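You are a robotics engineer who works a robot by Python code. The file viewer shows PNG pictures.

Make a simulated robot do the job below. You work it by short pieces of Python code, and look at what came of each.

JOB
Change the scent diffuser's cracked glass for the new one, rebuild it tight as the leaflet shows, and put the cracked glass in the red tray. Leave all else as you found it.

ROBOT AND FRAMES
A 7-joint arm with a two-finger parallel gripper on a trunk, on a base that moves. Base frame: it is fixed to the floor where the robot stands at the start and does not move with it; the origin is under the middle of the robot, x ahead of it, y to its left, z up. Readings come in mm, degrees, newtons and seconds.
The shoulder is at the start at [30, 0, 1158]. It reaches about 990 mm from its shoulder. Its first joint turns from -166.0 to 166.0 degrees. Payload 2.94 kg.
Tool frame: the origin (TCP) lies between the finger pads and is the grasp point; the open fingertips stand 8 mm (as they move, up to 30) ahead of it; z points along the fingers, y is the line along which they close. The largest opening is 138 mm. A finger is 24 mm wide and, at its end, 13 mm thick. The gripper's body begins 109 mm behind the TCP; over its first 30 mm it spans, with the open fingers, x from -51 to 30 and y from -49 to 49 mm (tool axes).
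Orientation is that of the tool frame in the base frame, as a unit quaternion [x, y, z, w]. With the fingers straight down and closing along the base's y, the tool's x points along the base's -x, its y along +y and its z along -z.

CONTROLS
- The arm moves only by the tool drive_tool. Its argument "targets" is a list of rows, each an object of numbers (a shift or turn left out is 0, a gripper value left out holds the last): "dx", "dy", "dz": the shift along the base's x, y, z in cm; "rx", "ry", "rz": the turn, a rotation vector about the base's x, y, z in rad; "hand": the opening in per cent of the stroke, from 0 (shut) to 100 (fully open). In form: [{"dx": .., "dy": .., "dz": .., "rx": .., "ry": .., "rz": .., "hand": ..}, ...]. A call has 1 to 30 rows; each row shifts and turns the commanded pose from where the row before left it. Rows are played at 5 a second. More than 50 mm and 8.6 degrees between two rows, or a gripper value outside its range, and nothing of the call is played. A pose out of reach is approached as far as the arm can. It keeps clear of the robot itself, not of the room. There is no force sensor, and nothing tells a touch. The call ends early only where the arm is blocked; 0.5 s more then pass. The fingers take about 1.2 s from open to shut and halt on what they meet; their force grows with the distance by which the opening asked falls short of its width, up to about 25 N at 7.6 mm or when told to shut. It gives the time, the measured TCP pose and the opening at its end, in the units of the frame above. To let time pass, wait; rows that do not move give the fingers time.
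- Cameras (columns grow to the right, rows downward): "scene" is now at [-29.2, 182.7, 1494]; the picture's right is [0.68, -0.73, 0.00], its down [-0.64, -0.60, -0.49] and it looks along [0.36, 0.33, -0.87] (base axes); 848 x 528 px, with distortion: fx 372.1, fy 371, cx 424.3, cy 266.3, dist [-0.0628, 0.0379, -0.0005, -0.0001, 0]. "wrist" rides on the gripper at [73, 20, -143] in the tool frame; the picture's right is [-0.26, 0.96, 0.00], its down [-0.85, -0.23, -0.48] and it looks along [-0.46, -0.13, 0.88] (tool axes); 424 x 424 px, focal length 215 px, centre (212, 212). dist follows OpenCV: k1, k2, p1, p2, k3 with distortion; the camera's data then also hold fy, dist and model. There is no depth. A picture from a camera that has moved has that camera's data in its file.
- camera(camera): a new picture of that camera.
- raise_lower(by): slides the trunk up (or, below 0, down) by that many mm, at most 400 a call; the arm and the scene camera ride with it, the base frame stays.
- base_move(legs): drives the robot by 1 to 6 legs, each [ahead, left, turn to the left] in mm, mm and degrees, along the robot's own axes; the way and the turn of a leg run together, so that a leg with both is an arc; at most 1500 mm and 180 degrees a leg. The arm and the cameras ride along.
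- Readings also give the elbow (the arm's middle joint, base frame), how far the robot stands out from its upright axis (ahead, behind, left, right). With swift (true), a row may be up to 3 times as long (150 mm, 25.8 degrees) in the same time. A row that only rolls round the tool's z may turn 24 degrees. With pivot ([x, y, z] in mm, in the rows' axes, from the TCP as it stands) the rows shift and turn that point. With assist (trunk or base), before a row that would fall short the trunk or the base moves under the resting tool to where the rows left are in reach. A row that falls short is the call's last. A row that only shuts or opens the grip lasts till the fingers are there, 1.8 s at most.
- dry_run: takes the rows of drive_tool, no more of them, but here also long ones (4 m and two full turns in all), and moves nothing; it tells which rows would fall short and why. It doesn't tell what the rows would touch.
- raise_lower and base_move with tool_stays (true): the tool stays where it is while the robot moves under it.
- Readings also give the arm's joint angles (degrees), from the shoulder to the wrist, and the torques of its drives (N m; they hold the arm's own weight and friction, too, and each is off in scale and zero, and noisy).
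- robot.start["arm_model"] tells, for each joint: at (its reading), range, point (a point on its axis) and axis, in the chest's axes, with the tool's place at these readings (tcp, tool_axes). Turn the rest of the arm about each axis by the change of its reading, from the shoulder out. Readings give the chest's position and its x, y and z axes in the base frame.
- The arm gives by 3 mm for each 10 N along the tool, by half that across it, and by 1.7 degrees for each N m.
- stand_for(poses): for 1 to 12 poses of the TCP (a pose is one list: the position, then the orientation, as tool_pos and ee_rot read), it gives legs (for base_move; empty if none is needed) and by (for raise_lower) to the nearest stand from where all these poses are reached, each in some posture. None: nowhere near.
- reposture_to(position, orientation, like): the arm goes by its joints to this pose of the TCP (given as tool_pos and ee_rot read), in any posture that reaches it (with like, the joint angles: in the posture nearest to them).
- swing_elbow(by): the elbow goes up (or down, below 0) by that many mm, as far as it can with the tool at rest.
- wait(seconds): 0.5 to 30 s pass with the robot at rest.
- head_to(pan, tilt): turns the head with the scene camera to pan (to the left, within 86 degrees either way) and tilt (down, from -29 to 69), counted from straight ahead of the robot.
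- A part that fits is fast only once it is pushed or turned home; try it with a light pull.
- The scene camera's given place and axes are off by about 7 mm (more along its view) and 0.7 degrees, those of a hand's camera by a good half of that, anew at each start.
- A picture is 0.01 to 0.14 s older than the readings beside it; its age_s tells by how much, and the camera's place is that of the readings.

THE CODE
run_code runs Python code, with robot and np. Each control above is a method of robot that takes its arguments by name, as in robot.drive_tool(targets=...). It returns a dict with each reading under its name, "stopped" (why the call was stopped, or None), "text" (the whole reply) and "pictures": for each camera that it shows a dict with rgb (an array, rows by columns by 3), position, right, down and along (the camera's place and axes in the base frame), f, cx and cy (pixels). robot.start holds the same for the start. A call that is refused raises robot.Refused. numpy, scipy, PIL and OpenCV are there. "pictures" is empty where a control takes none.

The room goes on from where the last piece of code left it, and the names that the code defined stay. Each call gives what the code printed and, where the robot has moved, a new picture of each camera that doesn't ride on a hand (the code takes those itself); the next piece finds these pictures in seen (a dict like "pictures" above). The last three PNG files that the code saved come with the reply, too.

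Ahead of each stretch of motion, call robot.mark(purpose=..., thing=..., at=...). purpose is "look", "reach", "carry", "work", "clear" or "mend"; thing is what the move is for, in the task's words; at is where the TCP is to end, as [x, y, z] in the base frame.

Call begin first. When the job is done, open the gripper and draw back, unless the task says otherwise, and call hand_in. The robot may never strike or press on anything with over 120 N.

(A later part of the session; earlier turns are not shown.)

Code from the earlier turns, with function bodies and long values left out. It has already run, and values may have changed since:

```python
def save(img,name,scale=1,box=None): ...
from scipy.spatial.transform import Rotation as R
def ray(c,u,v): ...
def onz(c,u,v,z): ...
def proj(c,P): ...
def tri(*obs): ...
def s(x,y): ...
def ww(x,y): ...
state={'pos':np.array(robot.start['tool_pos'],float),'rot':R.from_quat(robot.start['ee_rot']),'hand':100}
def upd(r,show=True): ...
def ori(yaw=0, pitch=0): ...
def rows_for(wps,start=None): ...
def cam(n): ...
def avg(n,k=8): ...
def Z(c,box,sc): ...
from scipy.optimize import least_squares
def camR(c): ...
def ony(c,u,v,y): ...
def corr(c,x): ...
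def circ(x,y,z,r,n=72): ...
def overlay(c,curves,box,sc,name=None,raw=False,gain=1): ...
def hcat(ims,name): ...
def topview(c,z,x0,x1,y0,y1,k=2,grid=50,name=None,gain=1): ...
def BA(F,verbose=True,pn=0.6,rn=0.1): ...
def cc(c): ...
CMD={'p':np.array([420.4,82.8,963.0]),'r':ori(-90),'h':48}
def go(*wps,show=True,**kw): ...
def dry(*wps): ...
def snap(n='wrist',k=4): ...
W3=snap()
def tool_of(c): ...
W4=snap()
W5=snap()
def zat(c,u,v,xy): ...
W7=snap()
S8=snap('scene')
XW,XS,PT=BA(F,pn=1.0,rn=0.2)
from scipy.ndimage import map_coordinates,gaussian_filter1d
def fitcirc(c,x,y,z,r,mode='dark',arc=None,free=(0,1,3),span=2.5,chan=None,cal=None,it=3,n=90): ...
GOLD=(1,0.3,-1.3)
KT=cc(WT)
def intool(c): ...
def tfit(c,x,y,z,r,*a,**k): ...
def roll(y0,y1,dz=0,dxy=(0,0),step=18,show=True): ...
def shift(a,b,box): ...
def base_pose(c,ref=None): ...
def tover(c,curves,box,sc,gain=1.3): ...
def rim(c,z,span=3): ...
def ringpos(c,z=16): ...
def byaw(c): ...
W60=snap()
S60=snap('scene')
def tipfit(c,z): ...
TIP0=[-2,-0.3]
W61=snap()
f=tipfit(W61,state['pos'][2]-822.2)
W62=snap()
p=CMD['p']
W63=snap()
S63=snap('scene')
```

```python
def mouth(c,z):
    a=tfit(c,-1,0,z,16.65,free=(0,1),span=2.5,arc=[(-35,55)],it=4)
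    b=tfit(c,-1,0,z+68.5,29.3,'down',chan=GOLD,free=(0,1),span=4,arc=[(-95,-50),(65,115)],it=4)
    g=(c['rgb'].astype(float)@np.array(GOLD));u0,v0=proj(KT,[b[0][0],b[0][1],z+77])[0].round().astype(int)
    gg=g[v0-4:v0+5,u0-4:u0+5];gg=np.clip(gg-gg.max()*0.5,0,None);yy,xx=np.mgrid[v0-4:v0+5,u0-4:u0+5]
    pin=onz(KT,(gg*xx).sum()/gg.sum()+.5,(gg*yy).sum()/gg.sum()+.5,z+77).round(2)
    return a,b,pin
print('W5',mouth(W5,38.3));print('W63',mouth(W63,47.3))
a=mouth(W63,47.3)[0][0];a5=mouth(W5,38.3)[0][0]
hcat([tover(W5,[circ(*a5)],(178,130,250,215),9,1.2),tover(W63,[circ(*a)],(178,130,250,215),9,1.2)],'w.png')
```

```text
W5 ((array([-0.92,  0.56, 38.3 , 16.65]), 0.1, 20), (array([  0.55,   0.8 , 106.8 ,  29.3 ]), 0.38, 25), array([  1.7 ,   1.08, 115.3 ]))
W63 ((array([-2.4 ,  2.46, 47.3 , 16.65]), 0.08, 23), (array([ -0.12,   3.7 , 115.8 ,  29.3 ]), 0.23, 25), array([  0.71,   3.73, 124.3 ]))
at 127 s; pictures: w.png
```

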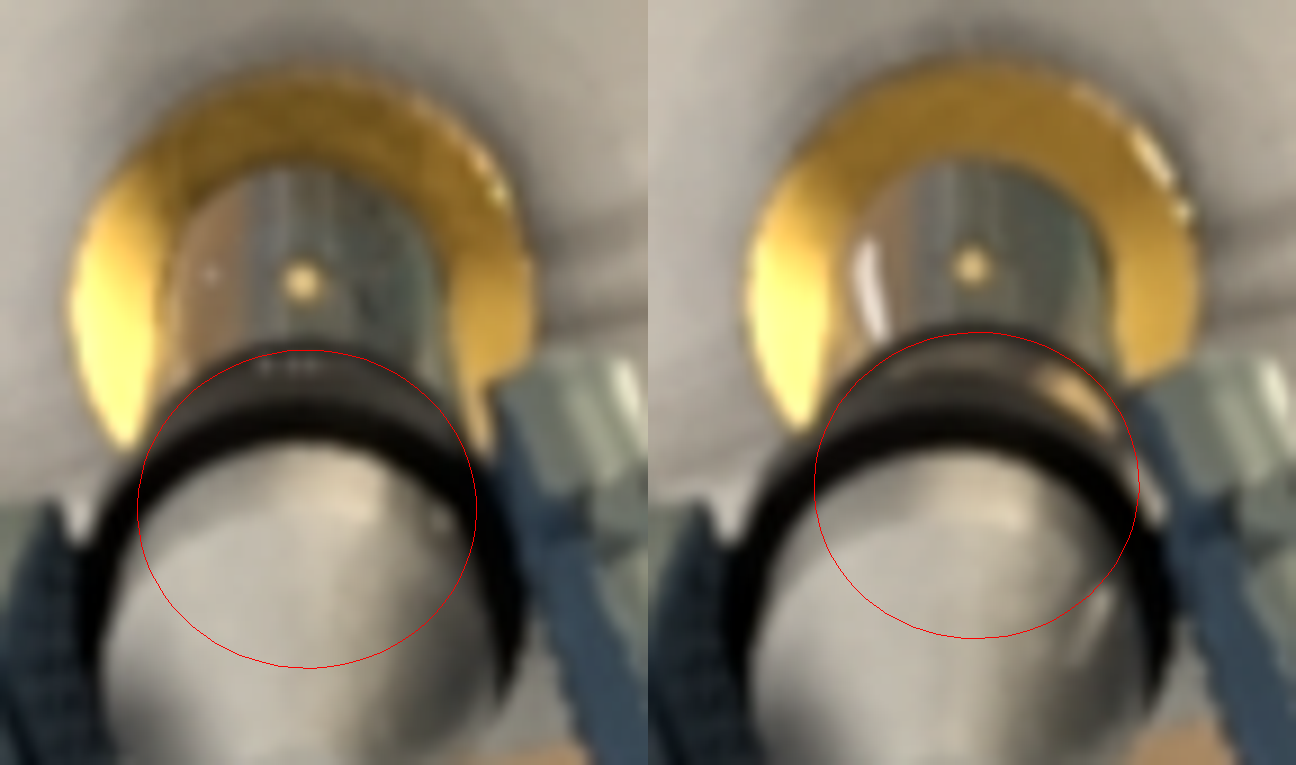

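```python
robot.mark(purpose='work',thing="diffuser's black stopper with its nozzle",at=[419,79,906])
r=go(dict(p=CMD['p']+[2.3,-0.4,-4.5],v=2.7))
W64=snap();z=state['pos'][2]-879.6;m=mouth(W64,z);print(z,m,tipfit(W64,-19.9))
hcat([tover(W5,[circ(*a5)],(178,130,250,215),9,1.2),tover(W64,[circ(*m[0][0])],(178,130,250,215),9,1.2)],'w.png')
```

```text
t 127.5 pos [417.9, 79.1, 923.4] x [ 0.     1.    -0.008] z [ 0.    -0.008 -1.   ] gap 40.8 stopped None
   q [-2.6, 24.7, 10.8, 123.0, -9.2, 33.1, 110.2] tau [-0.48, -12.94, 0.44, -4.32, 0.02, -0.18, -0.06]
   cmd [418.6  77.8 924.5] err [-0.7  1.3 -1.1] [-0.5  0.  -0. ]
cam in tool [  74.    21.2 -142.3] in cmd [  76.5   20.5 -140.6]
43.799999999999955 ((array([-2.13, -0.47, 43.8 , 16.65]), 0.12, 23), (array([-8.000e-02,  4.200e-01,  1.123e+02,  2.930e+01]), 0.2, 25), array([  1.06,   1.12, 120.8 ])) (array([ -1.93,  -0.22, -19.9 ,   3.3 ]), 0.26, 90)
at 127 s; pictures: scene, w.png
```

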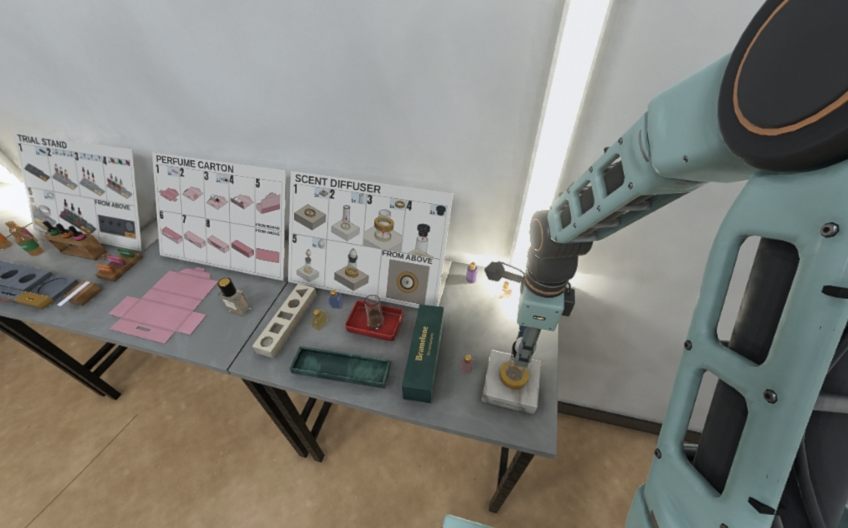

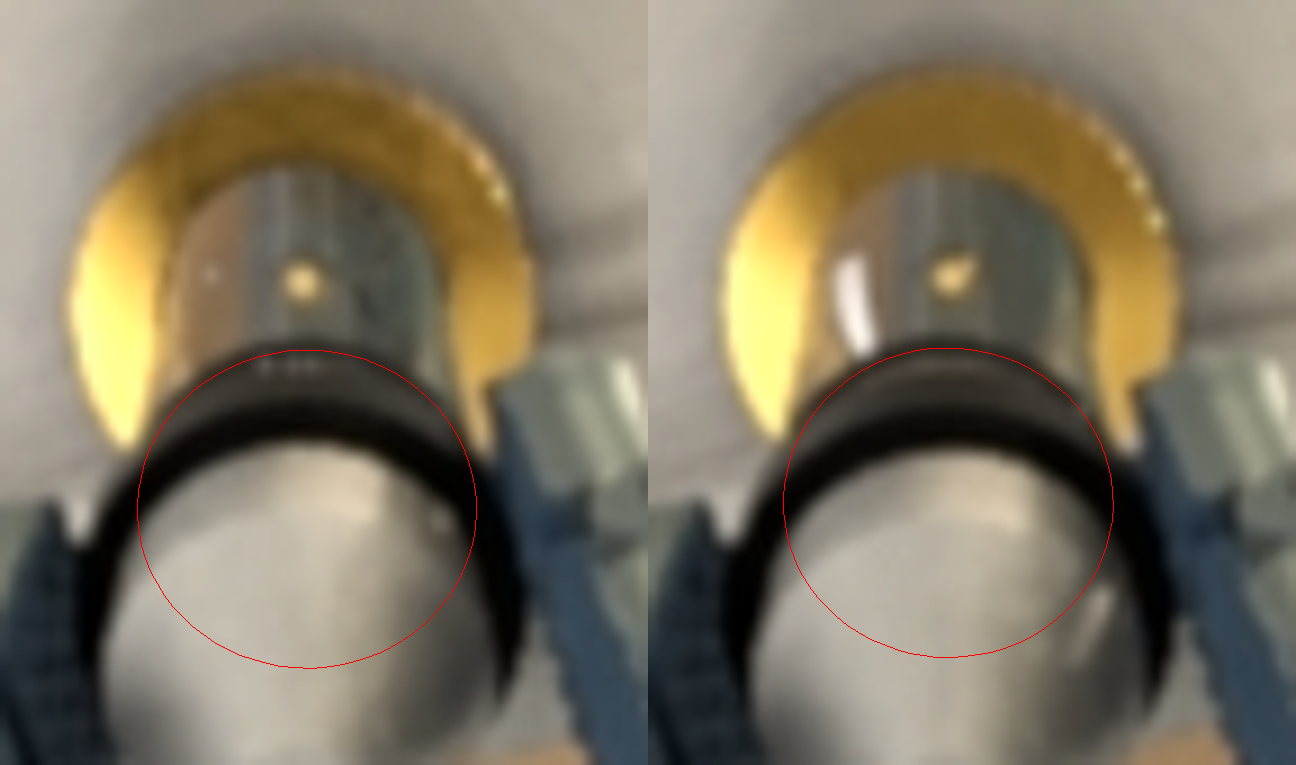

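```python
r=go(dict(p=CMD['p']+[0,-0.2,-10.5],v=3.5))
W65=snap();print(tipfit(W65,-19.9))
if state['pos'][2]-CMD['p'][2]<2.5:
    r=go(dict(p=[CMD['p'][0],CMD['p'][1],902.0],v=3),dict(n=1))
W66=snap();z=state['pos'][2]-879.6;print(z,mouth(W66,z)[1:],tipfit(W66,-19.9),'ref',mouth(W4,26.6)[1:])
hcat([tover(c,[],(178,130,250,245),7,1.2) for c in(W4,W65,W66)],'w.png')
```

```text
t 128.7 pos [419.4, 79.4, 912.0] x [ 0.     1.    -0.006] z [ 0.    -0.006 -1.   ] gap 40.8 stopped None
   q [-2.6, 26.2, 10.4, 123.0, -9.4, 31.6, 110.1] tau [0.95, -13.24, -0.63, -4.54, -0.34, -0.37, -0.08]
   cmd [418.6  77.6 914. ] err [ 0.8  1.8 -2. ] [-0.3 -0.  -0. ]
cam in tool [  72.6   20.1 -141.6] in cmd [  75.2   20.9 -139.2]
(array([ -1.95,  -0.39, -19.9 ,   3.3 ]), 0.29, 90)
t 129.9 pos [419.6, 78.4, 905.3] x [-0.003  1.    -0.001] z [-0.004 -0.001 -1.   ] gap 40.8 stopped None
   q [-2.6, 27.4, 10.2, 122.8, -9.5, 30.7, 109.7] tau [0.98, -10.49, -0.44, -3.65, -0.36, -1.17, -0.2]
   cmd [418.6  77.6 902. ] err [1.  0.8 3.3] [-0.1  0.2  0.2]
cam in tool [  74.2   19.7 -141.8] in cmd [  75.3   21.1 -144.9]
25.699999999999932 ((array([ 1.54,  0.74, 94.2 , 29.3 ]), 0.18, 25), array([  1.4 ,   0.58, 102.7 ])) (array([ -1.94,  -0.28, -19.9 ,   3.3 ]), 0.28, 90) ref ((array([-0.87, -0.68, 95.1 , 29.3 ]), 0.27, 24), array([  0.32,  -0.16, 103.6 ]))
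at 130 s; pictures: scene, w.png
```

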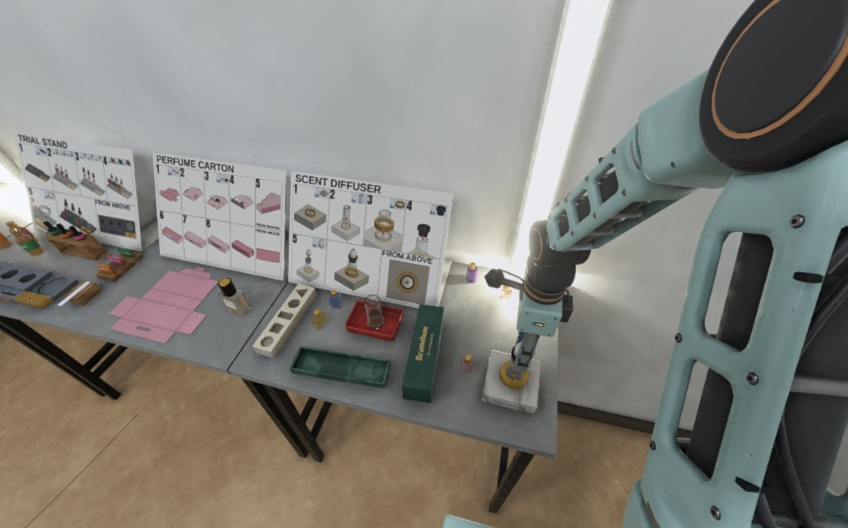

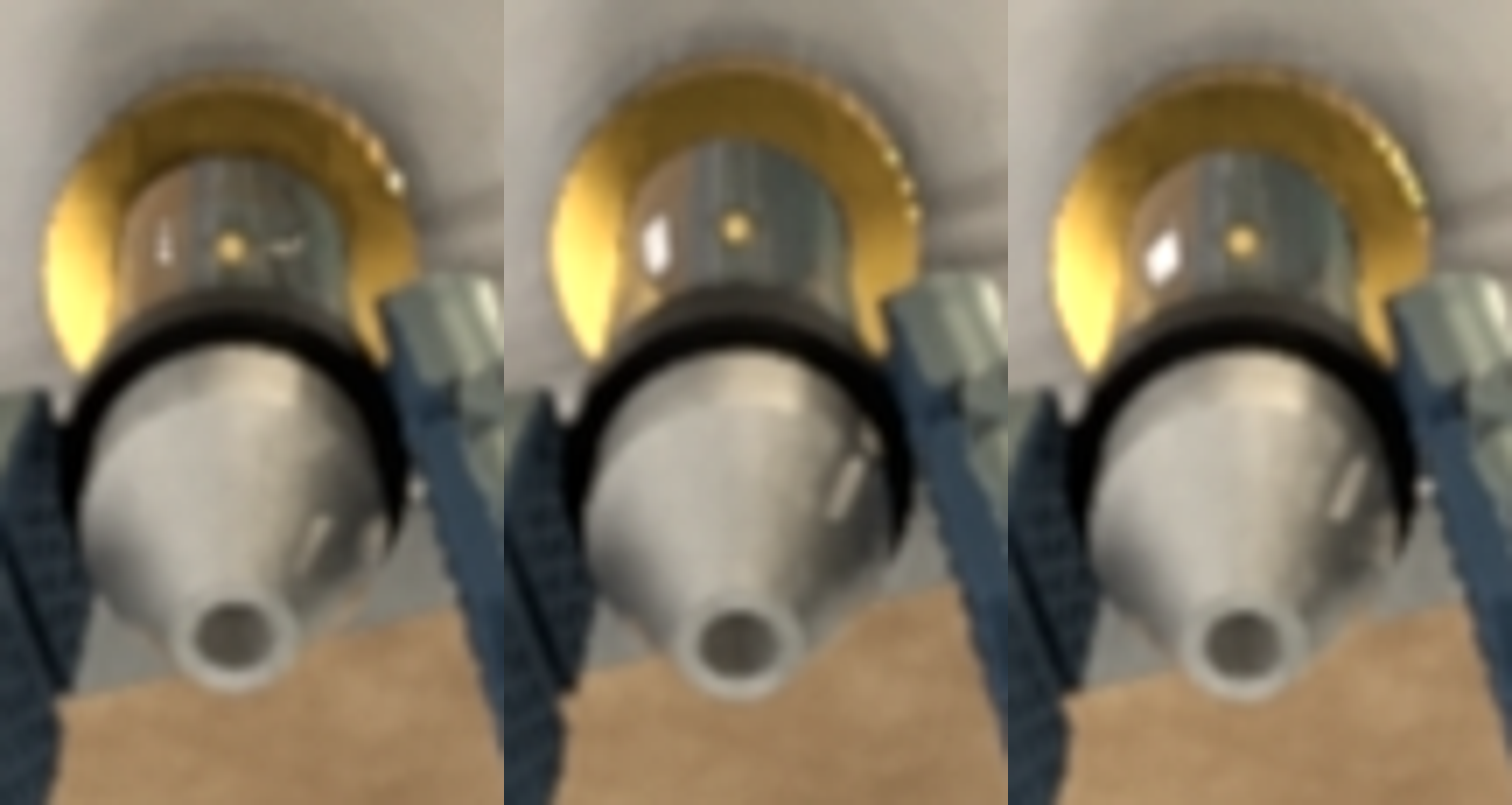

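```python
r=go(dict(p=CMD['p']+[0.3,0.3,-3.0],v=1.6),dict(n=1))
W67=snap();print(tipfit(W67,-19.9))
def blockfit(c,z,init=None):
    # pose of the marble's top square (x, y, z, turn) in the tool frame, from its edges
    g=c['rgb'].astype(float).mean(2);p=np.array([0,0,z,0.]) if init is None else np.array(init,float)
    L=54.6
    def edge(p,k,t,d=0):
        a=np.radians(p[3])+k*np.pi/2;n=np.array([np.cos(a),np.sin(a)]);e=np.array([-n[1],n[0]])
        return np.c_[p[:2]+np.outer(np.ones_like(t),n)*(L+d)+np.outer(t,e),np.full(len(t),p[2])]
    segs={0:np.linspace(-48,48,40),1:np.linspace(-48,-5,20),3:np.linspace(0,48,20)}
    for it in range(4):
        obs=[]
        for k,t in segs.items():
            ds=np.linspace(-3,3,49);UV=np.array([proj(KT,edge(p,k,t,d)) for d in ds])
            prof=map_coordinates(g,[UV[...,1]-.5,UV[...,0]-.5],order=3);j=gaussian_filter1d(-np.gradient(prof,axis=0),2,axis=0,mode='nearest').argmax(0)
            for i in range(len(t)): obs.append((k,ray(KT,*UV[j[i],i])))
        def res(q):
            out=[]
            for k,(o,d) in obs:
                P=o+d*(q[2]-o[2])/d[2];a=np.radians(q[3])+k*np.pi/2;out.append((P[0]-q[0])*np.cos(a)+(P[1]-q[1])*np.sin(a)-L)
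            return out
        p=least_squares(res,p,loss='cauchy',f_scale=0.3).x
    return p.round(2)
for n,c,z in(('W3',W3,109),('W4',W4,109),('W5',W5,121),('W65',W65,115),('W66',W66,108),('W67',W67,108)): print(n,c['T'][0][2],blockfit(c,z))
```

```text
t 130.6 pos [418.7, 79.2, 904.4] x [-0.004  1.    -0.   ] z [ 0.006  0.    -1.   ] gap 40.6 stopped None
   q [-2.7, 27.4, 10.1, 123.2, -9.6, 29.9, 109.7] tau [1.36, -6.98, -1.23, -1.64, -0.4, -0.95, -0.1]
   cmd [418.9  77.9 899. ] err [-0.2  1.3  5.4] [ 0.  -0.3  0.2]
cam in tool [  73.5   20.5 -142.9] in cmd [  74.9   19.2 -148.4]
(array([ -2.02,  -0.21, -19.9 ,   3.3 ]), 0.33, 90)
W3 906.9 [  0.57   0.29 107.81   0.38]
W4 906.2 [  1.36  -0.15 108.28   0.34]
W5 918.0 [  2.27   1.01 120.47   0.35]
W65 912.0 [  2.61   0.42 114.58   1.38]
W66 905.3 [  2.42   0.69 107.3    1.47]
W67 904.4 [  1.9   -0.22 106.56   1.86]
at 131 s; pictures: scene
```

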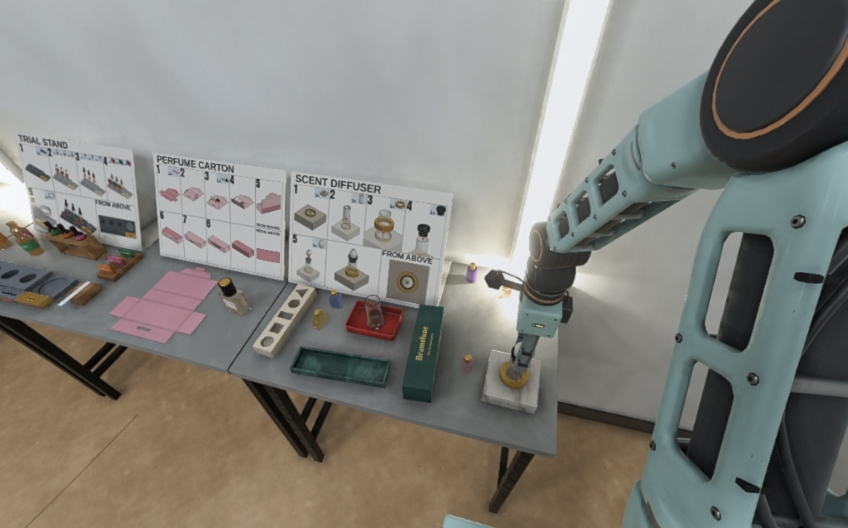

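```python
r=go(dict(p=[CMD['p'][0],CMD['p'][1],908.8],v=3.3),dict(n=1))
W68=snap();print(tipfit(W68,-19.9),blockfit(W68,108))
```

```text
t 131.7 pos [420.8, 78.1, 907.6] x [-0.007  1.    -0.001] z [-0.001 -0.001 -1.   ] gap 40.6 stopped None
   q [-2.4, 27.0, 10.3, 123.2, -9.2, 30.6, 109.2] tau [1.19, -13.92, -0.78, -5.61, -0.36, -0.31, -0.08]
   cmd [418.9  77.9 908.8] err [ 1.9  0.2 -1.2] [-0.1  0.1  0.4]
cam in tool [  72.4   18.8 -141.2] in cmd [  72.9   20.4 -139.9]
(array([ -2.07,  -0.24, -19.9 ,   3.3 ]), 0.38, 90) [ 2.2500e+00 -1.0000e-02  1.0866e+02  1.9200e+00]
at 132 s; pictures: scene
```

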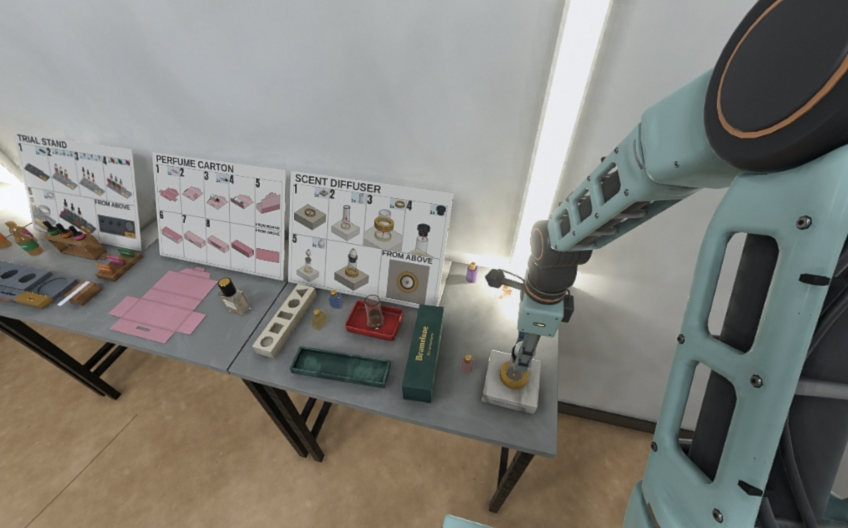

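```python
np.set_printoptions(suppress=True)
AM=robot.start['arm_model']
def jac(q):
    Rr=np.eye(3);t=np.zeros(3);ax_=[];pt=[]
    for i in range(7):
        a=Rr@np.array(AM['axis'][i]);p=Rr@np.array(AM['point'][i])+t;ax_.append(a);pt.append(p)
        Ri=R.from_rotvec(a*np.radians(q[i]-AM['at'][i])).as_matrix();Rr=Ri@Rr;t=Ri@(t-p)+p
    e=Rr@np.array(AM['tcp'])+t+[0,0,-25]
    return np.array([np.cross(a,(e-p)/1000) for a,p in zip(ax_,pt)])
free=np.array([-0.1,-13.35,0.3,-3.95,0.05,-0.15,-0.08])
def force(tau,q):
    w=np.array([1,1,1,1,2,2,0.]);return -np.linalg.lstsq(jac(q)*w[:,None],(np.array(tau)-free)*w,rcond=None)[0].round(1)
q=state['last']['joint angles']
for t in([0.98,-10.49,-0.44,-3.65,-0.36,-1.17,-0.2],[1.36,-6.98,-1.23,-1.64,-0.4,-0.95,-0.1],state['last']['joint torques']): print(force(t,q))
r=go(dict(p=CMD['p']+[0,0,1.5]),dict(n=1))
W69=snap();print(tipfit(W69,-19.9),blockfit(W69,108),force(r['joint torques'],r['joint angles']))
```

```text
[-3.7  1.1 10.1]
[-3.3  2.1 18.7]
[-2.1  2.4 -0.8]
t 132.2 pos [420.6, 77.9, 908.0] x [-0.007  1.    -0.001] z [ 0.001 -0.001 -1.   ] gap 40.6 stopped None
   q [-2.4, 26.8, 10.3, 123.3, -9.2, 30.4, 109.2] tau [1.22, -14.26, -0.66, -4.75, -0.33, -0.11, -0.1]
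   cmd [418.9  77.9 910.3] err [ 1.7  0.  -2.3] [-0.1 -0.1  0.4]
cam in tool [  72.3   18.9 -141.2] in cmd [  72.6   19.9 -138.8]
(array([ -2.1 ,  -0.27, -19.9 ,   3.3 ]), 0.38, 90) [  2.35   0.05 109.13   1.92] [-0.9  2.5 -2. ]
at 132 s; pictures: scene
```

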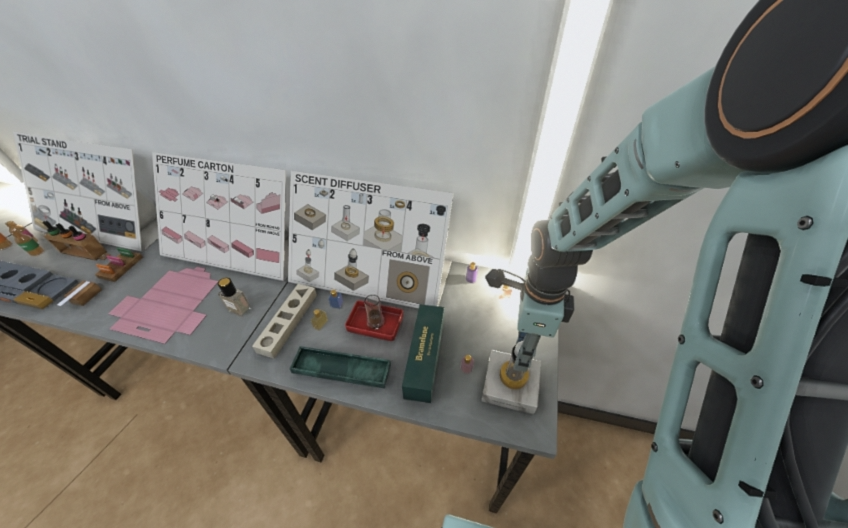

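```python
r=go(dict(p=CMD['p']+[0,0,1.2]),dict(n=1))
W70=snap();print(tipfit(W70,-19.9),blockfit(W70,109),force(r['joint torques'],r['joint angles']))
print([ (b,shift(W69,W70,b)) for b in((180,30,230,90),(280,70,380,140),(190,138,235,170),(195,195,230,235))])
```

```text
t 132.7 pos [419.9, 77.8, 909.5] x [-0.006  1.    -0.004] z [ 0.004 -0.004 -1.   ] gap 40.6 stopped None
   q [-2.6, 26.4, 10.2, 123.4, -9.2, 30.8, 109.3] tau [-0.08, -13.57, 0.0, -4.57, -0.11, -0.04, -0.04]
   cmd [418.9  77.9 911.5] err [ 1.  -0.1 -2. ] [-0.2 -0.2  0.3]
cam in tool [  74.1   20.3 -143.6] in cmd [  74.7   20.3 -141.4]
(array([ -2.02,  -0.26, -19.9 ,   3.3 ]), 0.38, 90) [  2.48  -0.   111.84   1.77] [-0.3  0.5 -0.8]
[((180, 30, 230, 90), (array([-0.08,  0.22]), 0.982)), ((280, 70, 380, 140), (array([-1.32, -0.54]), 1.0)), ((190, 138, 235, 170), (array([-0.12, -0.69]), 0.985)), ((195, 195, 230, 235), (array([0.02, 0.  ]), 0.999))]
at 133 s; pictures: scene
```

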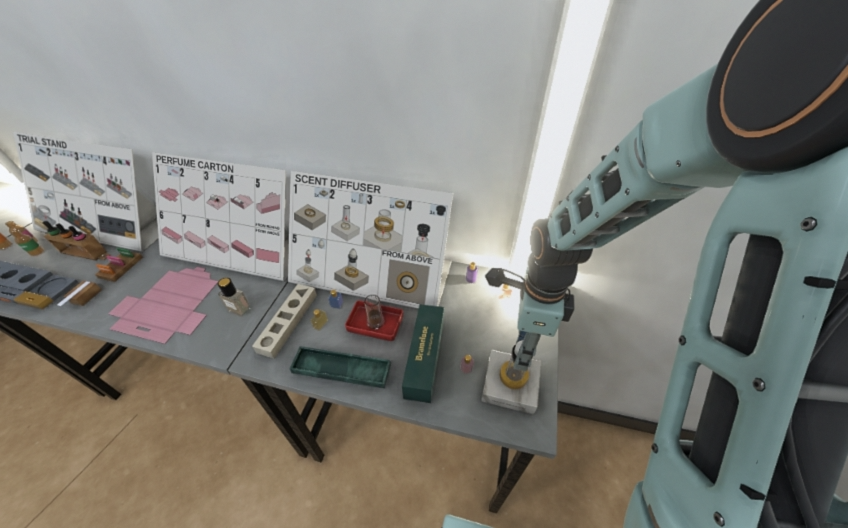

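```python
robot.mark(purpose='mend',thing="diffuser's black stopper with its nozzle",at=[419,78,927])
r=go(dict(p=[418.7,77.9,928],v=6))
W71=snap();bf=blockfit(W71,129);z=bf[2]-81.8;m=mouth(W71,z);print(bf,z,m,tipfit(W71,-19.9))
print('ref W64',blockfit(W64,126))
hcat([tover(W64,[],(178,130,250,215),9,1.2),tover(W71,[circ(*m[0][0])],(178,130,250,215),9,1.2)],'w.png')
```

```text
t 133.9 pos [418.3, 79.0, 927.0] x [-0.006  1.    -0.004] z [ 0.004 -0.004 -1.   ] gap 40.6 stopped None
   q [-2.4, 24.1, 10.7, 123.0, -8.4, 33.4, 108.8] tau [-0.31, -12.49, 0.46, -4.81, 0.04, 0.01, -0.04]
   cmd [418.7  77.9 928. ] err [-0.4  1.1 -1. ] [-0.2 -0.2  0.3]
cam in tool [  73.7   21.3 -142.7] in cmd [  75.5   19.9 -141.5]
[  1.93  -0.1  128.69   1.91] 46.89 ((array([-1.34, -1.  , 46.89, 16.65]), 0.09, 23), (array([  0.56,  -0.22, 115.39,  29.3 ]), 0.22, 25), array([  1.44,   0.07, 123.89])) (array([ -2.13,  -0.14, -19.9 ,   3.3 ]), 0.26, 90)
ref W64 [  1.8    0.69 125.12   1.47]
at 134 s; pictures: scene, w.png
```

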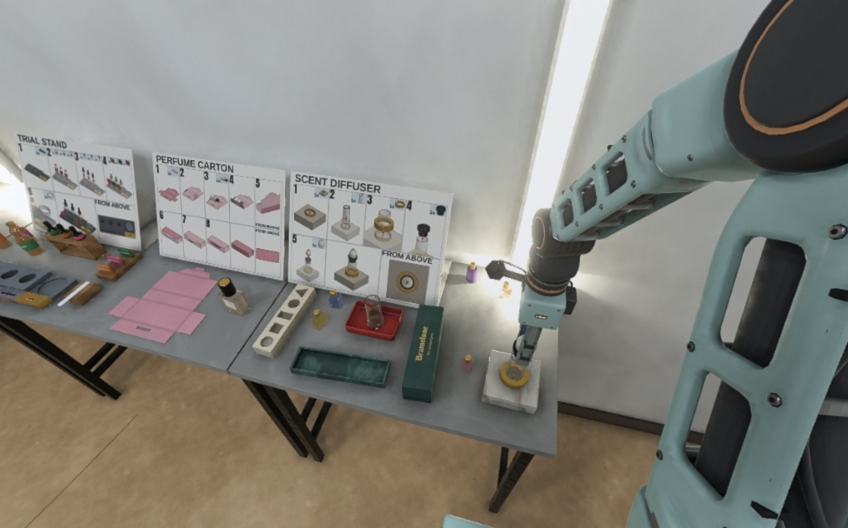

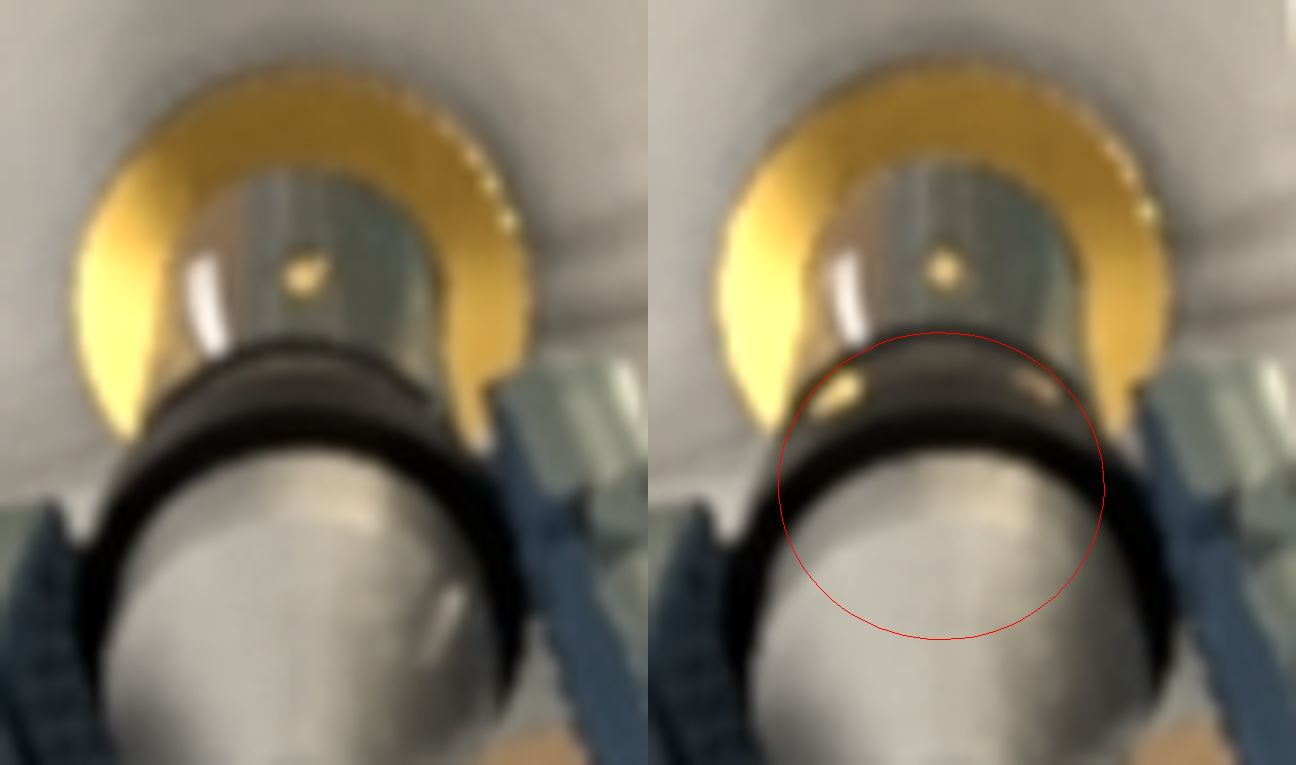

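```python
robot.mark(purpose='work',thing="diffuser's black stopper with its nozzle",at=[419,79,905])
r=go(dict(p=[418.1,78.3,925]),dict(p=[418.1,78.3,914],v=3.7))
W72=snap();print(blockfit(W72,115),force(r['joint torques'],r['joint angles']))
if state['pos'][2]-CMD['p'][2]<2.5:
    r=go(dict(p=[418.1,78.3,899.5],v=3),dict(n=2))
    W73=snap();print(tipfit(W73,-19.9),blockfit(W73,107),force(r['joint torques'],r['joint angles']))
```

```text
t 135.2 pos [418.3, 77.9, 913.0] x [-0.006  1.    -0.004] z [ 0.004 -0.004 -1.   ] gap 40.6 stopped None
   q [-2.9, 25.9, 10.0, 123.4, -8.9, 31.2, 109.2] tau [0.47, -13.22, 0.61, -4.5, 0.09, -0.1, -0.13]
   cmd [418.1  78.3 914. ] err [ 0.2 -0.4 -1. ] [-0.2 -0.2  0.3]
cam in tool [  74.    21.2 -141.3] in cmd [  74.3   20.4 -140.1]
[  2.28   0.47 114.64   1.88] [-0.3  0.1 -0. ]
t 136.7 pos [419.7, 79.0, 904.5] x [-0.006  1.    -0.007] z [ 0.004 -0.007 -1.   ] gap 40.6 stopped None
   q [-3.4, 27.4, 9.4, 123.2, -9.3, 30.0, 109.6] tau [0.53, -9.36, 0.12, -3.34, -0.02, -1.01, -0.09]
   cmd [418.1  78.3 899.5] err [1.6 0.7 5. ] [-0.4 -0.2  0.3]
cam in tool [  73.3   20.  -143.3] in cmd [  75.1   20.6 -147.9]
(array([ -2.11,  -0.27, -19.9 ,   3.3 ]), 0.36, 90) [  2.46  -0.12 106.38   1.92] [-3.1 -0.1 12.2]
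at 137 s; pictures: scene
```

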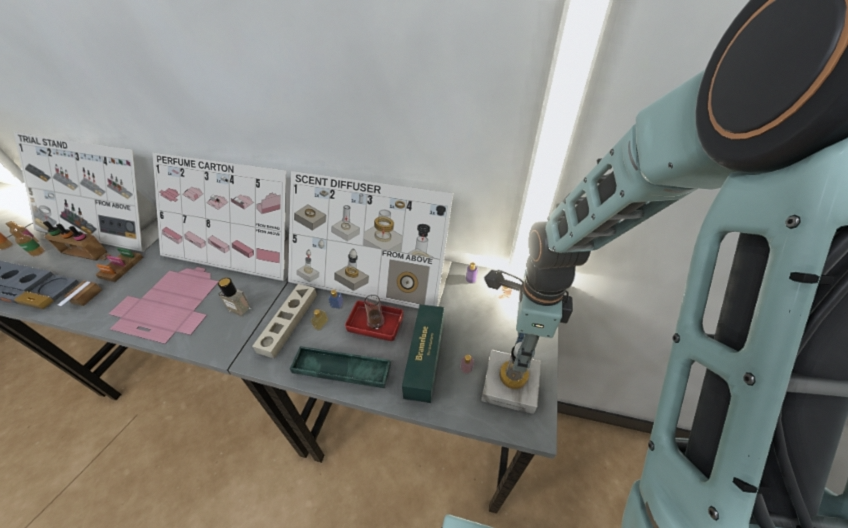

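```python
def nozzle(c):
    tip=tipfit(c,-19.9)[0];uv=proj(KT,tip[:3])[0]
    b=tfit(c,-1.5,-0.2,13,17.5,'down',free=(0,1),span=3,arc=[(-40,60)],it=4)[0]
    col=tfit(c,-1.5,-0.2,13,17.5,'down',free=(0,1,3),span=3,arc=[(-70,100)],it=4)[0]
    return uv.round(2),tip[:2],b[:2],col[[0,1,3]]
for n,c,z in(('W3',W3,108),('W4',W4,108),('W5',W5,120),('W64',W64,125),('W66',W66,107),('W67',W67,107),('W68',W68,108),('W69',W69,109),('W70',W70,112),('W72',W72,115),('W73',W73,107)):
    nz=nozzle(c);print(n,nz,'tip-base dx',round(nz[1][0]-nz[2][0],2),'block',blockfit(c,z)[2], c['T'][1].as_matrix()[:,2].round(3))
hcat([tover(c,[],(178,130,250,245),6,1.5) for c in(W4,W69,W73)],'w.png')
```

```text
W3 (array([211.77, 222.51]), array([-2.23, -0.18]), array([-3.31, -0.32]), array([-1.55,  0.06, 15.9 ])) tip-base dx 1.08 block 107.82 [-0.    -0.006 -1.   ]
W4 (array([211.38, 221.06]), array([-1.11, -0.12]), array([-2.18, -0.29]), array([-0.34, -0.04, 15.85])) tip-base dx 1.07 block 108.28 [-0.    -0.006 -1.   ]
W5 (array([211.4 , 220.96]), array([-1.04, -0.09]), array([-2.2 , -0.29]), array([-0.38, -0.02, 15.88])) tip-base dx 1.16 block 120.48 [ 0.001 -0.004 -1.   ]
W64 (array([211.58, 222.15]), array([-1.93, -0.22]), array([-2.71, -0.3 ]), array([-1.07, -0.02, 15.99])) tip-base dx 0.78 block 125.08 [ 0.    -0.008 -1.   ]
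W66 (array([211.5 , 222.18]), array([-1.94, -0.28]), array([-2.74, -0.22]), array([-1.11, -0.02, 16.02])) tip-base dx 0.8 block 107.29 [-0.004 -0.001 -1.   ]
W67 (array([211.63, 222.26]), array([-2.02, -0.21]), array([-2.81, -0.2 ]), array([-1.27,  0.02, 16.11])) tip-base dx 0.79 block 106.58 [ 0.006  0.    -1.   ]
W68 (array([211.61, 222.33]), array([-2.07, -0.24]), array([-2.85, -0.19]), array([-1.49, -0.03, 16.29])) tip-base dx 0.78 block 108.66 [-0.001 -0.001 -1.   ]
W69 (array([211.58, 222.38]), array([-2.1 , -0.27]), array([-2.83, -0.26]), array([-1.44, -0.01, 16.25])) tip-base dx 0.73 block 109.19 [ 0.001 -0.001 -1.   ]
W70 (array([211.56, 222.28]), array([-2.02, -0.26]), array([-2.82, -0.23]), array([-1.46, -0.  , 16.26])) tip-base dx 0.8 block 111.85 [ 0.004 -0.004 -1.   ]
W72 (array([211.57, 222.4 ]), array([-2.11, -0.28]), array([-2.84, -0.21]), array([-1.49, -0.  , 16.28])) tip-base dx 0.73 block 114.64 [ 0.004 -0.004 -1.   ]
W73 (array([211.58, 222.39]), array([-2.11, -0.27]), array([-2.84, -0.21]), array([-1.3 , -0.01, 16.11])) tip-base dx 0.73 block 106.38 [ 0.004 -0.007 -1.   ]
at 137 s; pictures: w.png
```

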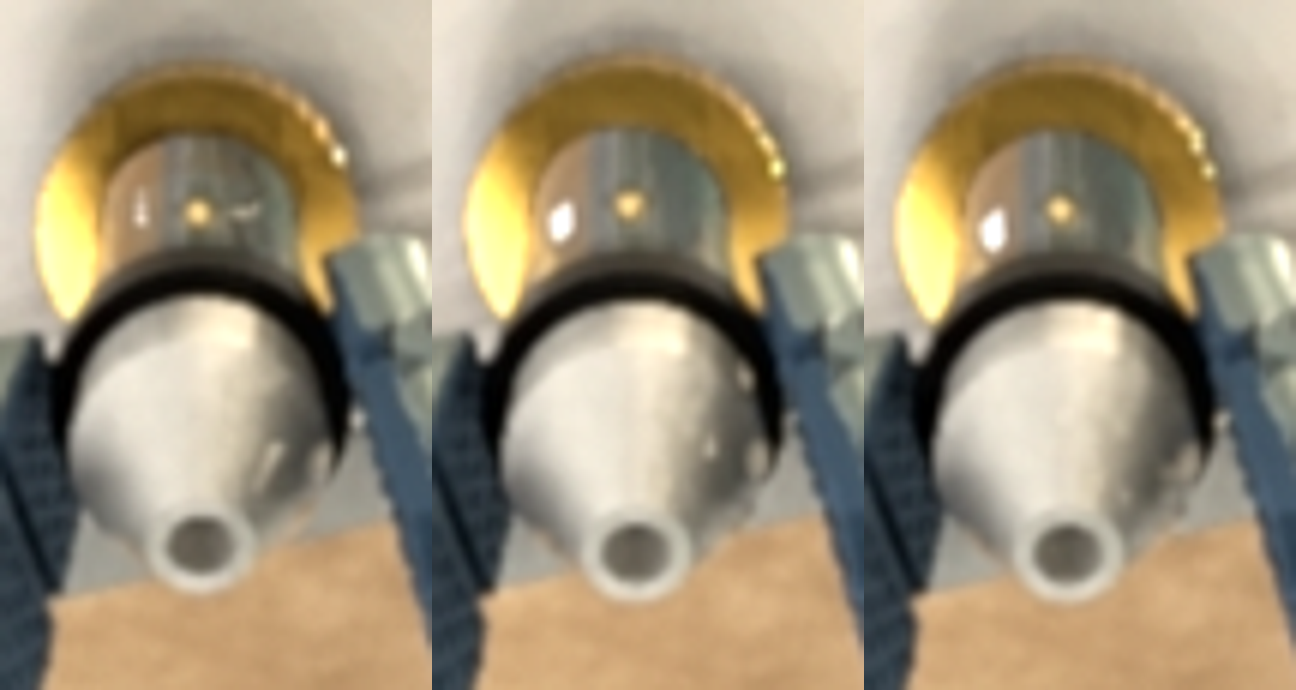

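```python
W73=snap(k=8);S73=snap('scene',8)
r=go(dict(p=[418.1,78.3,909.4],v=3.4),dict(n=1))
W74=snap(k=8);S74=snap('scene',8);bf=blockfit(W74,108.5)
print(bf,'stretch',round(909.4-bf[2]-799.4,2),force(r['joint torques'],r['joint angles']))
hcat([tover(c,[],(185,135,240,185),12,1.4) for c in(W73,W74)],'w.png')
hcat([overlay(c,[],(495,335,545,395),12,gain=1.5) for c in(S73,S74)],'c.png')
```

```text
cam in tool [  73.3   20.  -143.3] in cmd [  75.1   20.6 -147.9]
t 137.7 pos [419.3, 78.6, 907.6] x [-0.006  1.    -0.004] z [ 0.004 -0.004 -1.   ] gap 40.6 stopped None
   q [-3.3, 26.6, 9.6, 123.3, -8.9, 30.6, 109.2] tau [-0.34, -13.77, 0.7, -3.88, 0.14, -0.05, -0.05]
   cmd [418.1  78.3 909.4] err [ 1.2  0.3 -1.8] [-0.2 -0.2  0.3]
cam in tool [  74.7   21.  -144. ] in cmd [  75.7   21.2 -142. ]
[  1.88  -0.26 110.46   1.87] stretch -0.46 [ 0.6 -0.6 -1.4]
at 138 s; pictures: scene, w.png, c.png
```

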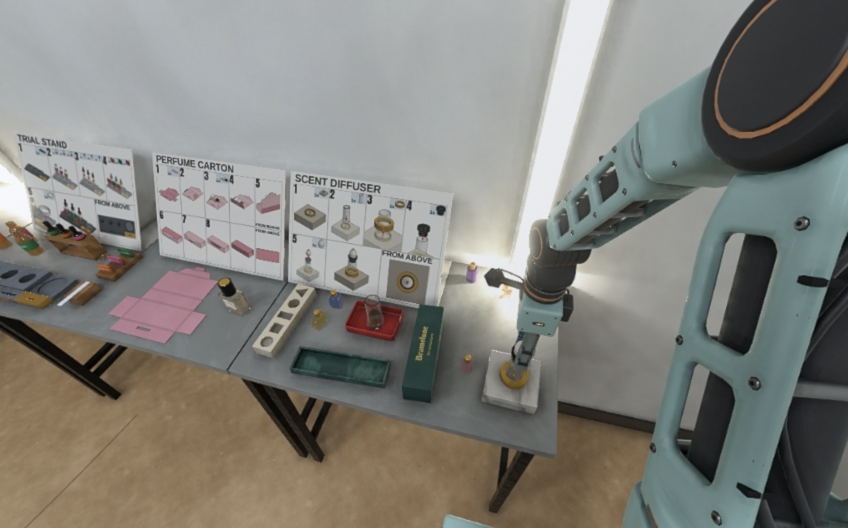

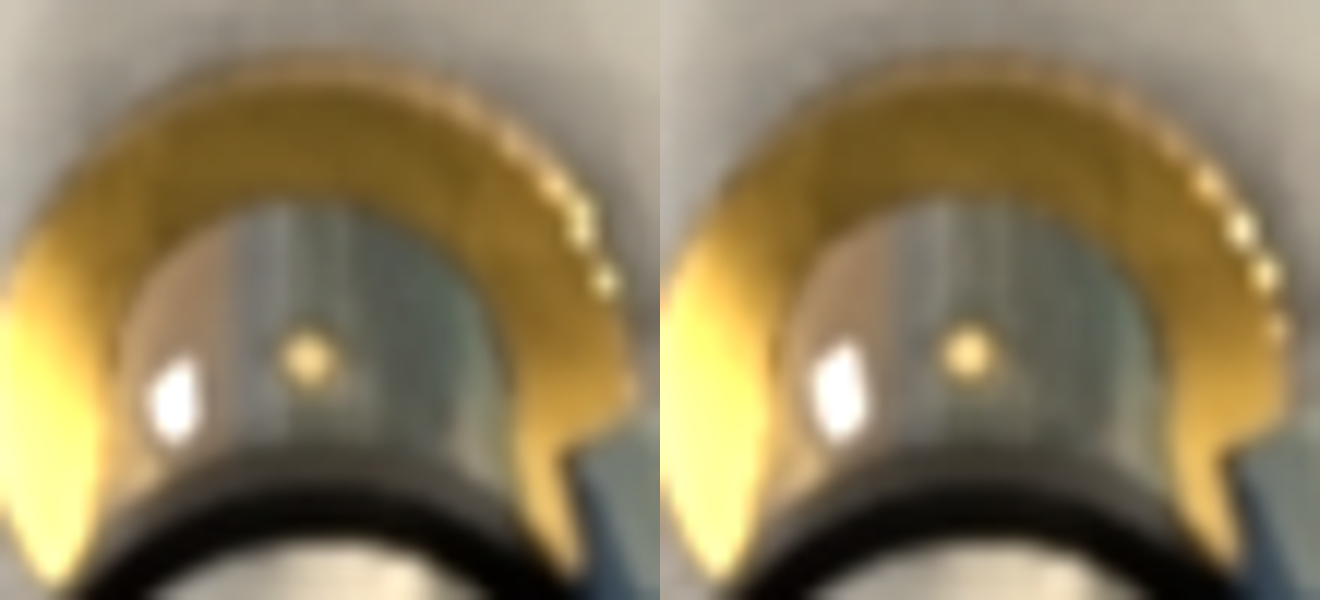

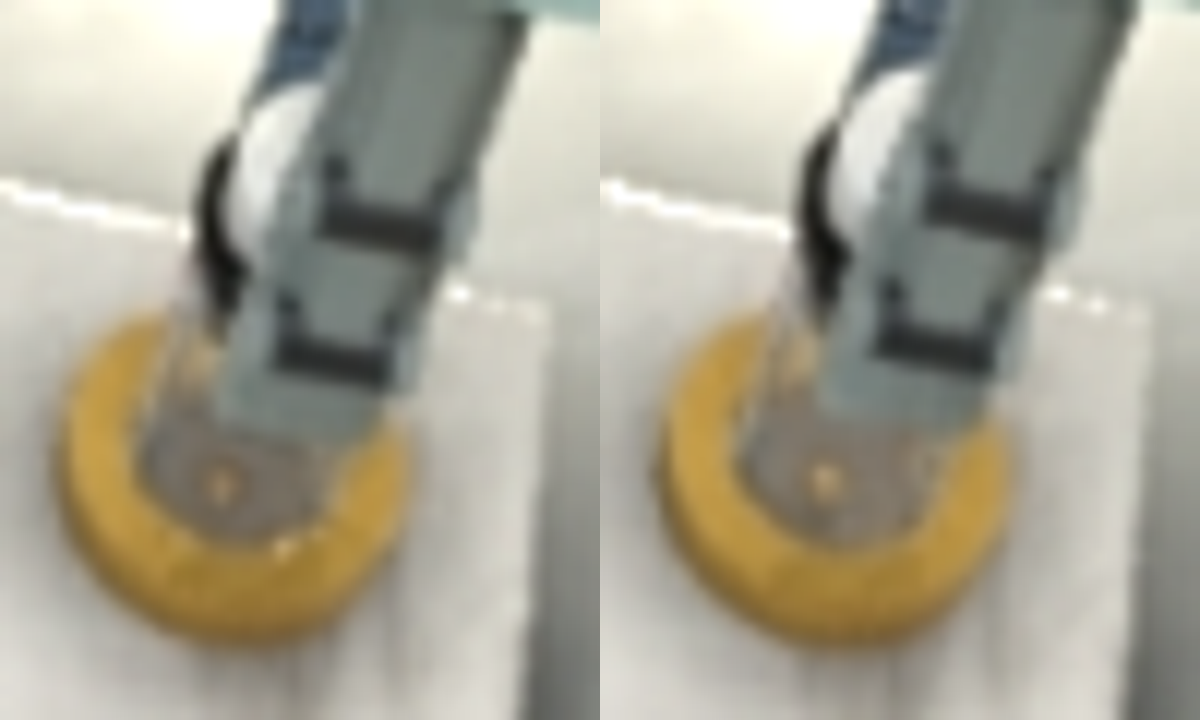

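```python
robot.mark(purpose='mend',thing="diffuser's black stopper with its nozzle",at=[419,78,905])
r=go(dict(p=[418.1,78.3,936],v=9),show=False)
W75=snap();bf=blockfit(W75,136.6);z=bf[2]-81.8;m=mouth(W75,z);print(bf,z,m)
rimx,rimy=m[0][0][:2]
dx=float(np.clip(rimy+0.4,-1,1));dy=float(np.clip(rimx+1.8,-1,1));print('corr',dx,dy)
def step(z,v=3.5,xy=None):
    p=CMD['p'].copy();p[2]=z
    if xy is not None:p[:2]=xy
    r=go(dict(p=p,v=v),show=False);c=avg('wrist',6);bf=blockfit(c,max(106.5,z-799.4))
    print('cmd',z,'tcp',r['tool_pos'],'block',bf,'stretch',round(z-bf[2]-799.4,2),'F',force(r['joint torques'],r['joint angles']))
    return c,bf
xy=[418.1+dx*0.7,78.3+dy*0.7]
step(925,6,xy);W76,bf=step(913,4)
```

```text
cam in tool [  73.3   21.1 -143.5] in cmd [  75.7   20.6 -141.9]
[  1.26  -0.06 136.07   1.81] 54.269999999999996 ((array([-2.1 , -0.93, 54.27, 16.65]), 0.1, 23), (array([ -0.12,  -0.04, 122.77,  29.3 ]), 0.24, 25), array([  0.82,  -0.01, 131.27]))
corr -0.53 -0.30000000000000004
cmd 925 tcp [418.7, 78.6, 923.1] block [  1.68   0.82 124.76   1.85] stretch 0.84 F [-0.1 -0.5  0.2]
cmd 913 tcp [417.1, 77.7, 912.7] block [  2.74   1.18 114.45   1.9 ] stretch -0.85 F [-0.2 -0.2  1. ]
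at 140 s; pictures: scene
```

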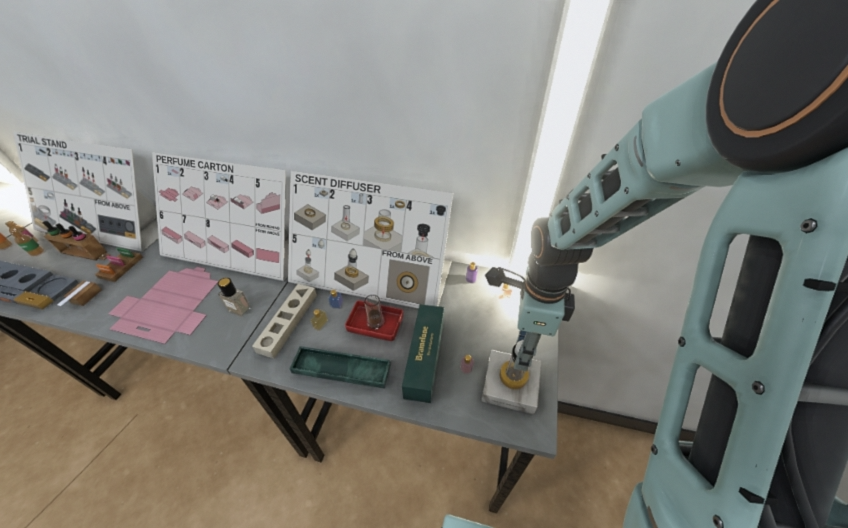

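```python
robot.mark(purpose='work',thing="diffuser's black stopper with its nozzle",at=[419,78,905])
PROF=[]
for z in(909.5,907.5,905.5,903.5,901.5,899.5,897.5):
    PROF.append(step(z,xy=[418.0,78.1]))
print(tipfit(PROF[-1][0],-19.9),nozzle(PROF[-1][0]))
```

```text
cmd 909.5 tcp [419.2, 78.2, 908.3] block [  2.47   0.93 110.79   1.86] stretch -0.69 F [ 0.2 -0.2 -0.2]
cmd 907.5 tcp [417.9, 79.3, 906.5] block [  2.45   1.01 108.48   1.82] stretch -0.38 F [ 0.2  0.1 -0. ]
cmd 905.5 tcp [418.9, 79.0, 904.5] block [  2.25   0.2  107.3    1.91] stretch -1.2 F [-0.1 -0.  -0.3]
cmd 903.5 tcp [419.7, 79.0, 904.2] block [  2.27  -0.11 106.3    1.93] stretch -2.2 F [-0.6 -0.4  5.1]
cmd 901.5 tcp [419.6, 79.1, 904.2] block [  2.29  -0.19 106.29   1.93] stretch -4.19 F [-1.1 -0.6 11.6]
cmd 899.5 tcp [419.6, 79.0, 904.2] block [  2.34  -0.22 106.35   1.95] stretch -6.25 F [-2.3  1.  16. ]
cmd 897.5 tcp [419.6, 79.1, 904.2] block [  2.25  -0.2  106.37   1.92] stretch -8.27 F [-2.7 -0.7 19.2]
(array([ -1.94,  -0.19, -19.9 ,   3.3 ]), 0.35, 90) (array([211.63, 222.15]), array([-1.94, -0.19]), array([-2.83, -0.25]), array([-1.36, -0.02, 16.16]))
at 144 s; pictures: scene
```

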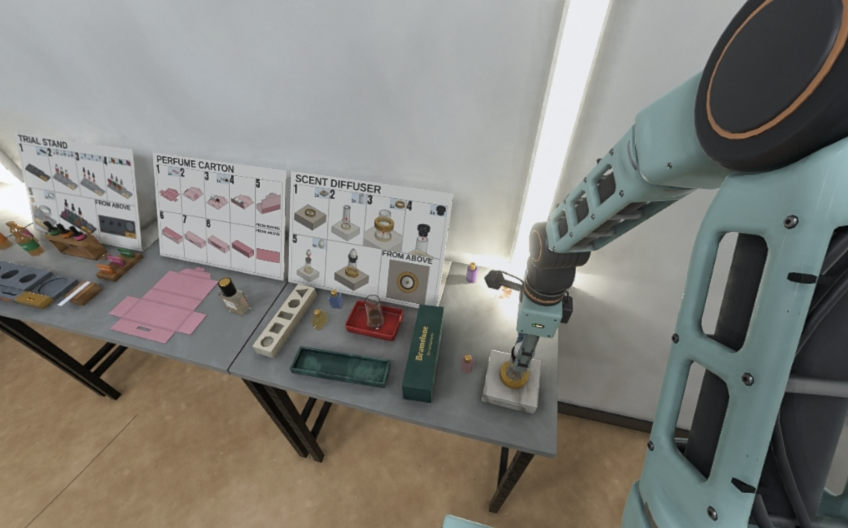

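```python
for z in(904.5,905.7,906.5,907.2,907.9):
    c,bf=step(z);F_=force(state['last']['joint torques'],state['last']['joint angles'])
    if bf[2]>106.85 or F_[2]<-2.5: break
```

```text
cmd 904.5 tcp [419.2, 79.0, 904.2] block [  2.26  -0.1  106.32   1.89] stretch -1.22 F [ 0.8 -0.2  2.9]
cmd 905.7 tcp [418.5, 77.6, 904.1] block [  2.64   0.74 107.19   1.78] stretch -0.89 F [-0.   0.1  1.7]
at 145 s; pictures: scene
```

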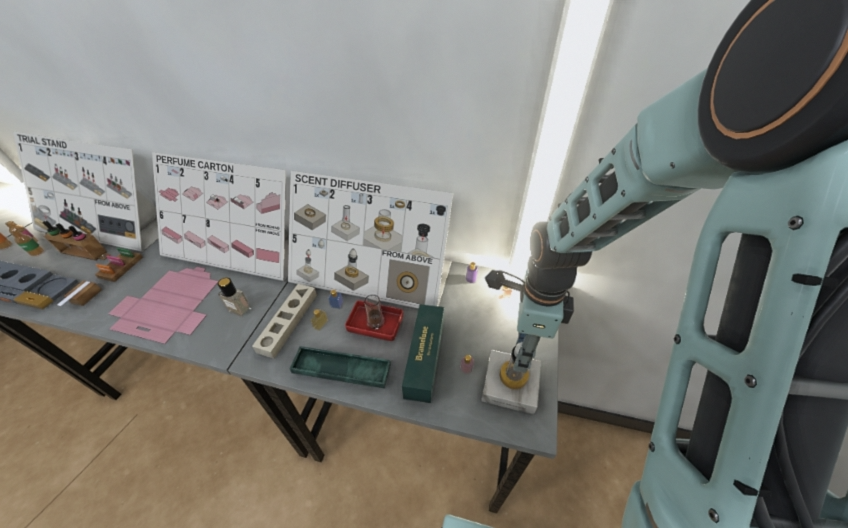

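```python
def relpose(a,b,pts):
    ka=cc(a);obs=[]
    for P in pts:
        uv=proj(ka,P)[0];u,v=uv.round().astype(int);h=13
        if min(u,v)<h+3 or max(u,v)>420-h: continue
        s_=shift(a,b,(u-h,v-h,u+h,v+h))
        if s_ and s_[1]>0.93: obs.append((P,uv+s_[0]));print('  ',P,s_)
    f=lambda x:np.concatenate([proj(corr(ka,x),P)[0]-q for P,q in obs])
    s=least_squares(f,np.zeros(6),loss='soft_l1',f_scale=0.2)
    return (tool_t(corr(ka,s.x))-tool_t(ka)).round(2),s.x[3:].round(2),np.abs(s.fun).mean().round(2)
def tool_t(k):
    Rt=camR(k)@camR(KT).T;return k['position']-Rt@KT['position']
k7=cc(W7)
save(W7['rgb'],'a.png',2);save(W62['rgb'],'b.png',2)
pts=[PT['boxfar'],PT['pink']]
for u,v,z in((80,100,817),(50,115,817),(20,135,817),(65,145,817),(25,165,817),(238,60,762),(360,215,790),(405,245,805),(405,95,780),(300,40,762)):
    pts.append(onz(k7,u,v,z).round(1))
print(relpose(W7,W62,pts))
```

```text
[551.40379619 258.49165531 815.983446  ] (array([2.48, 0.35]), 0.992)
   [438.52312848 179.84363272 803.84236109] (array([1.56, 0.62]), 0.987)
   [483.9 283.  817. ] (array([1.27, 0.31]), 0.998)
   [464.8 281.1 817. ] (array([1.14, 0.51]), 0.998)
   [442.7 276.9 817. ] (array([0.99, 0.68]), 0.999)
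   [463.4 265.4 817. ] (array([1.33, 0.6 ]), 0.989)
   [434.2 261.8 817. ] (array([1.18, 0.79]), 0.996)
   [573.4 282.5 762. ] (array([ 2.15, -0.93]), 0.986)
   [642.9 151.4 790. ] (array([ 2.58, -0.13]), 0.975)
   [669.5 124.  805. ] (array([3.38, 0.35]), 0.986)
   [674.  231.9 780. ] (array([ 4.32, -1.7 ]), 0.996)
   [615.6 282.  762. ] (array([ 5.  , -2.12]), 0.989)
(array([-1.47,  0.24, -0.95]), array([-0.38, -0.16,  0.09]), np.float64(0.22))
at 145 s; pictures: a.png, b.png
```

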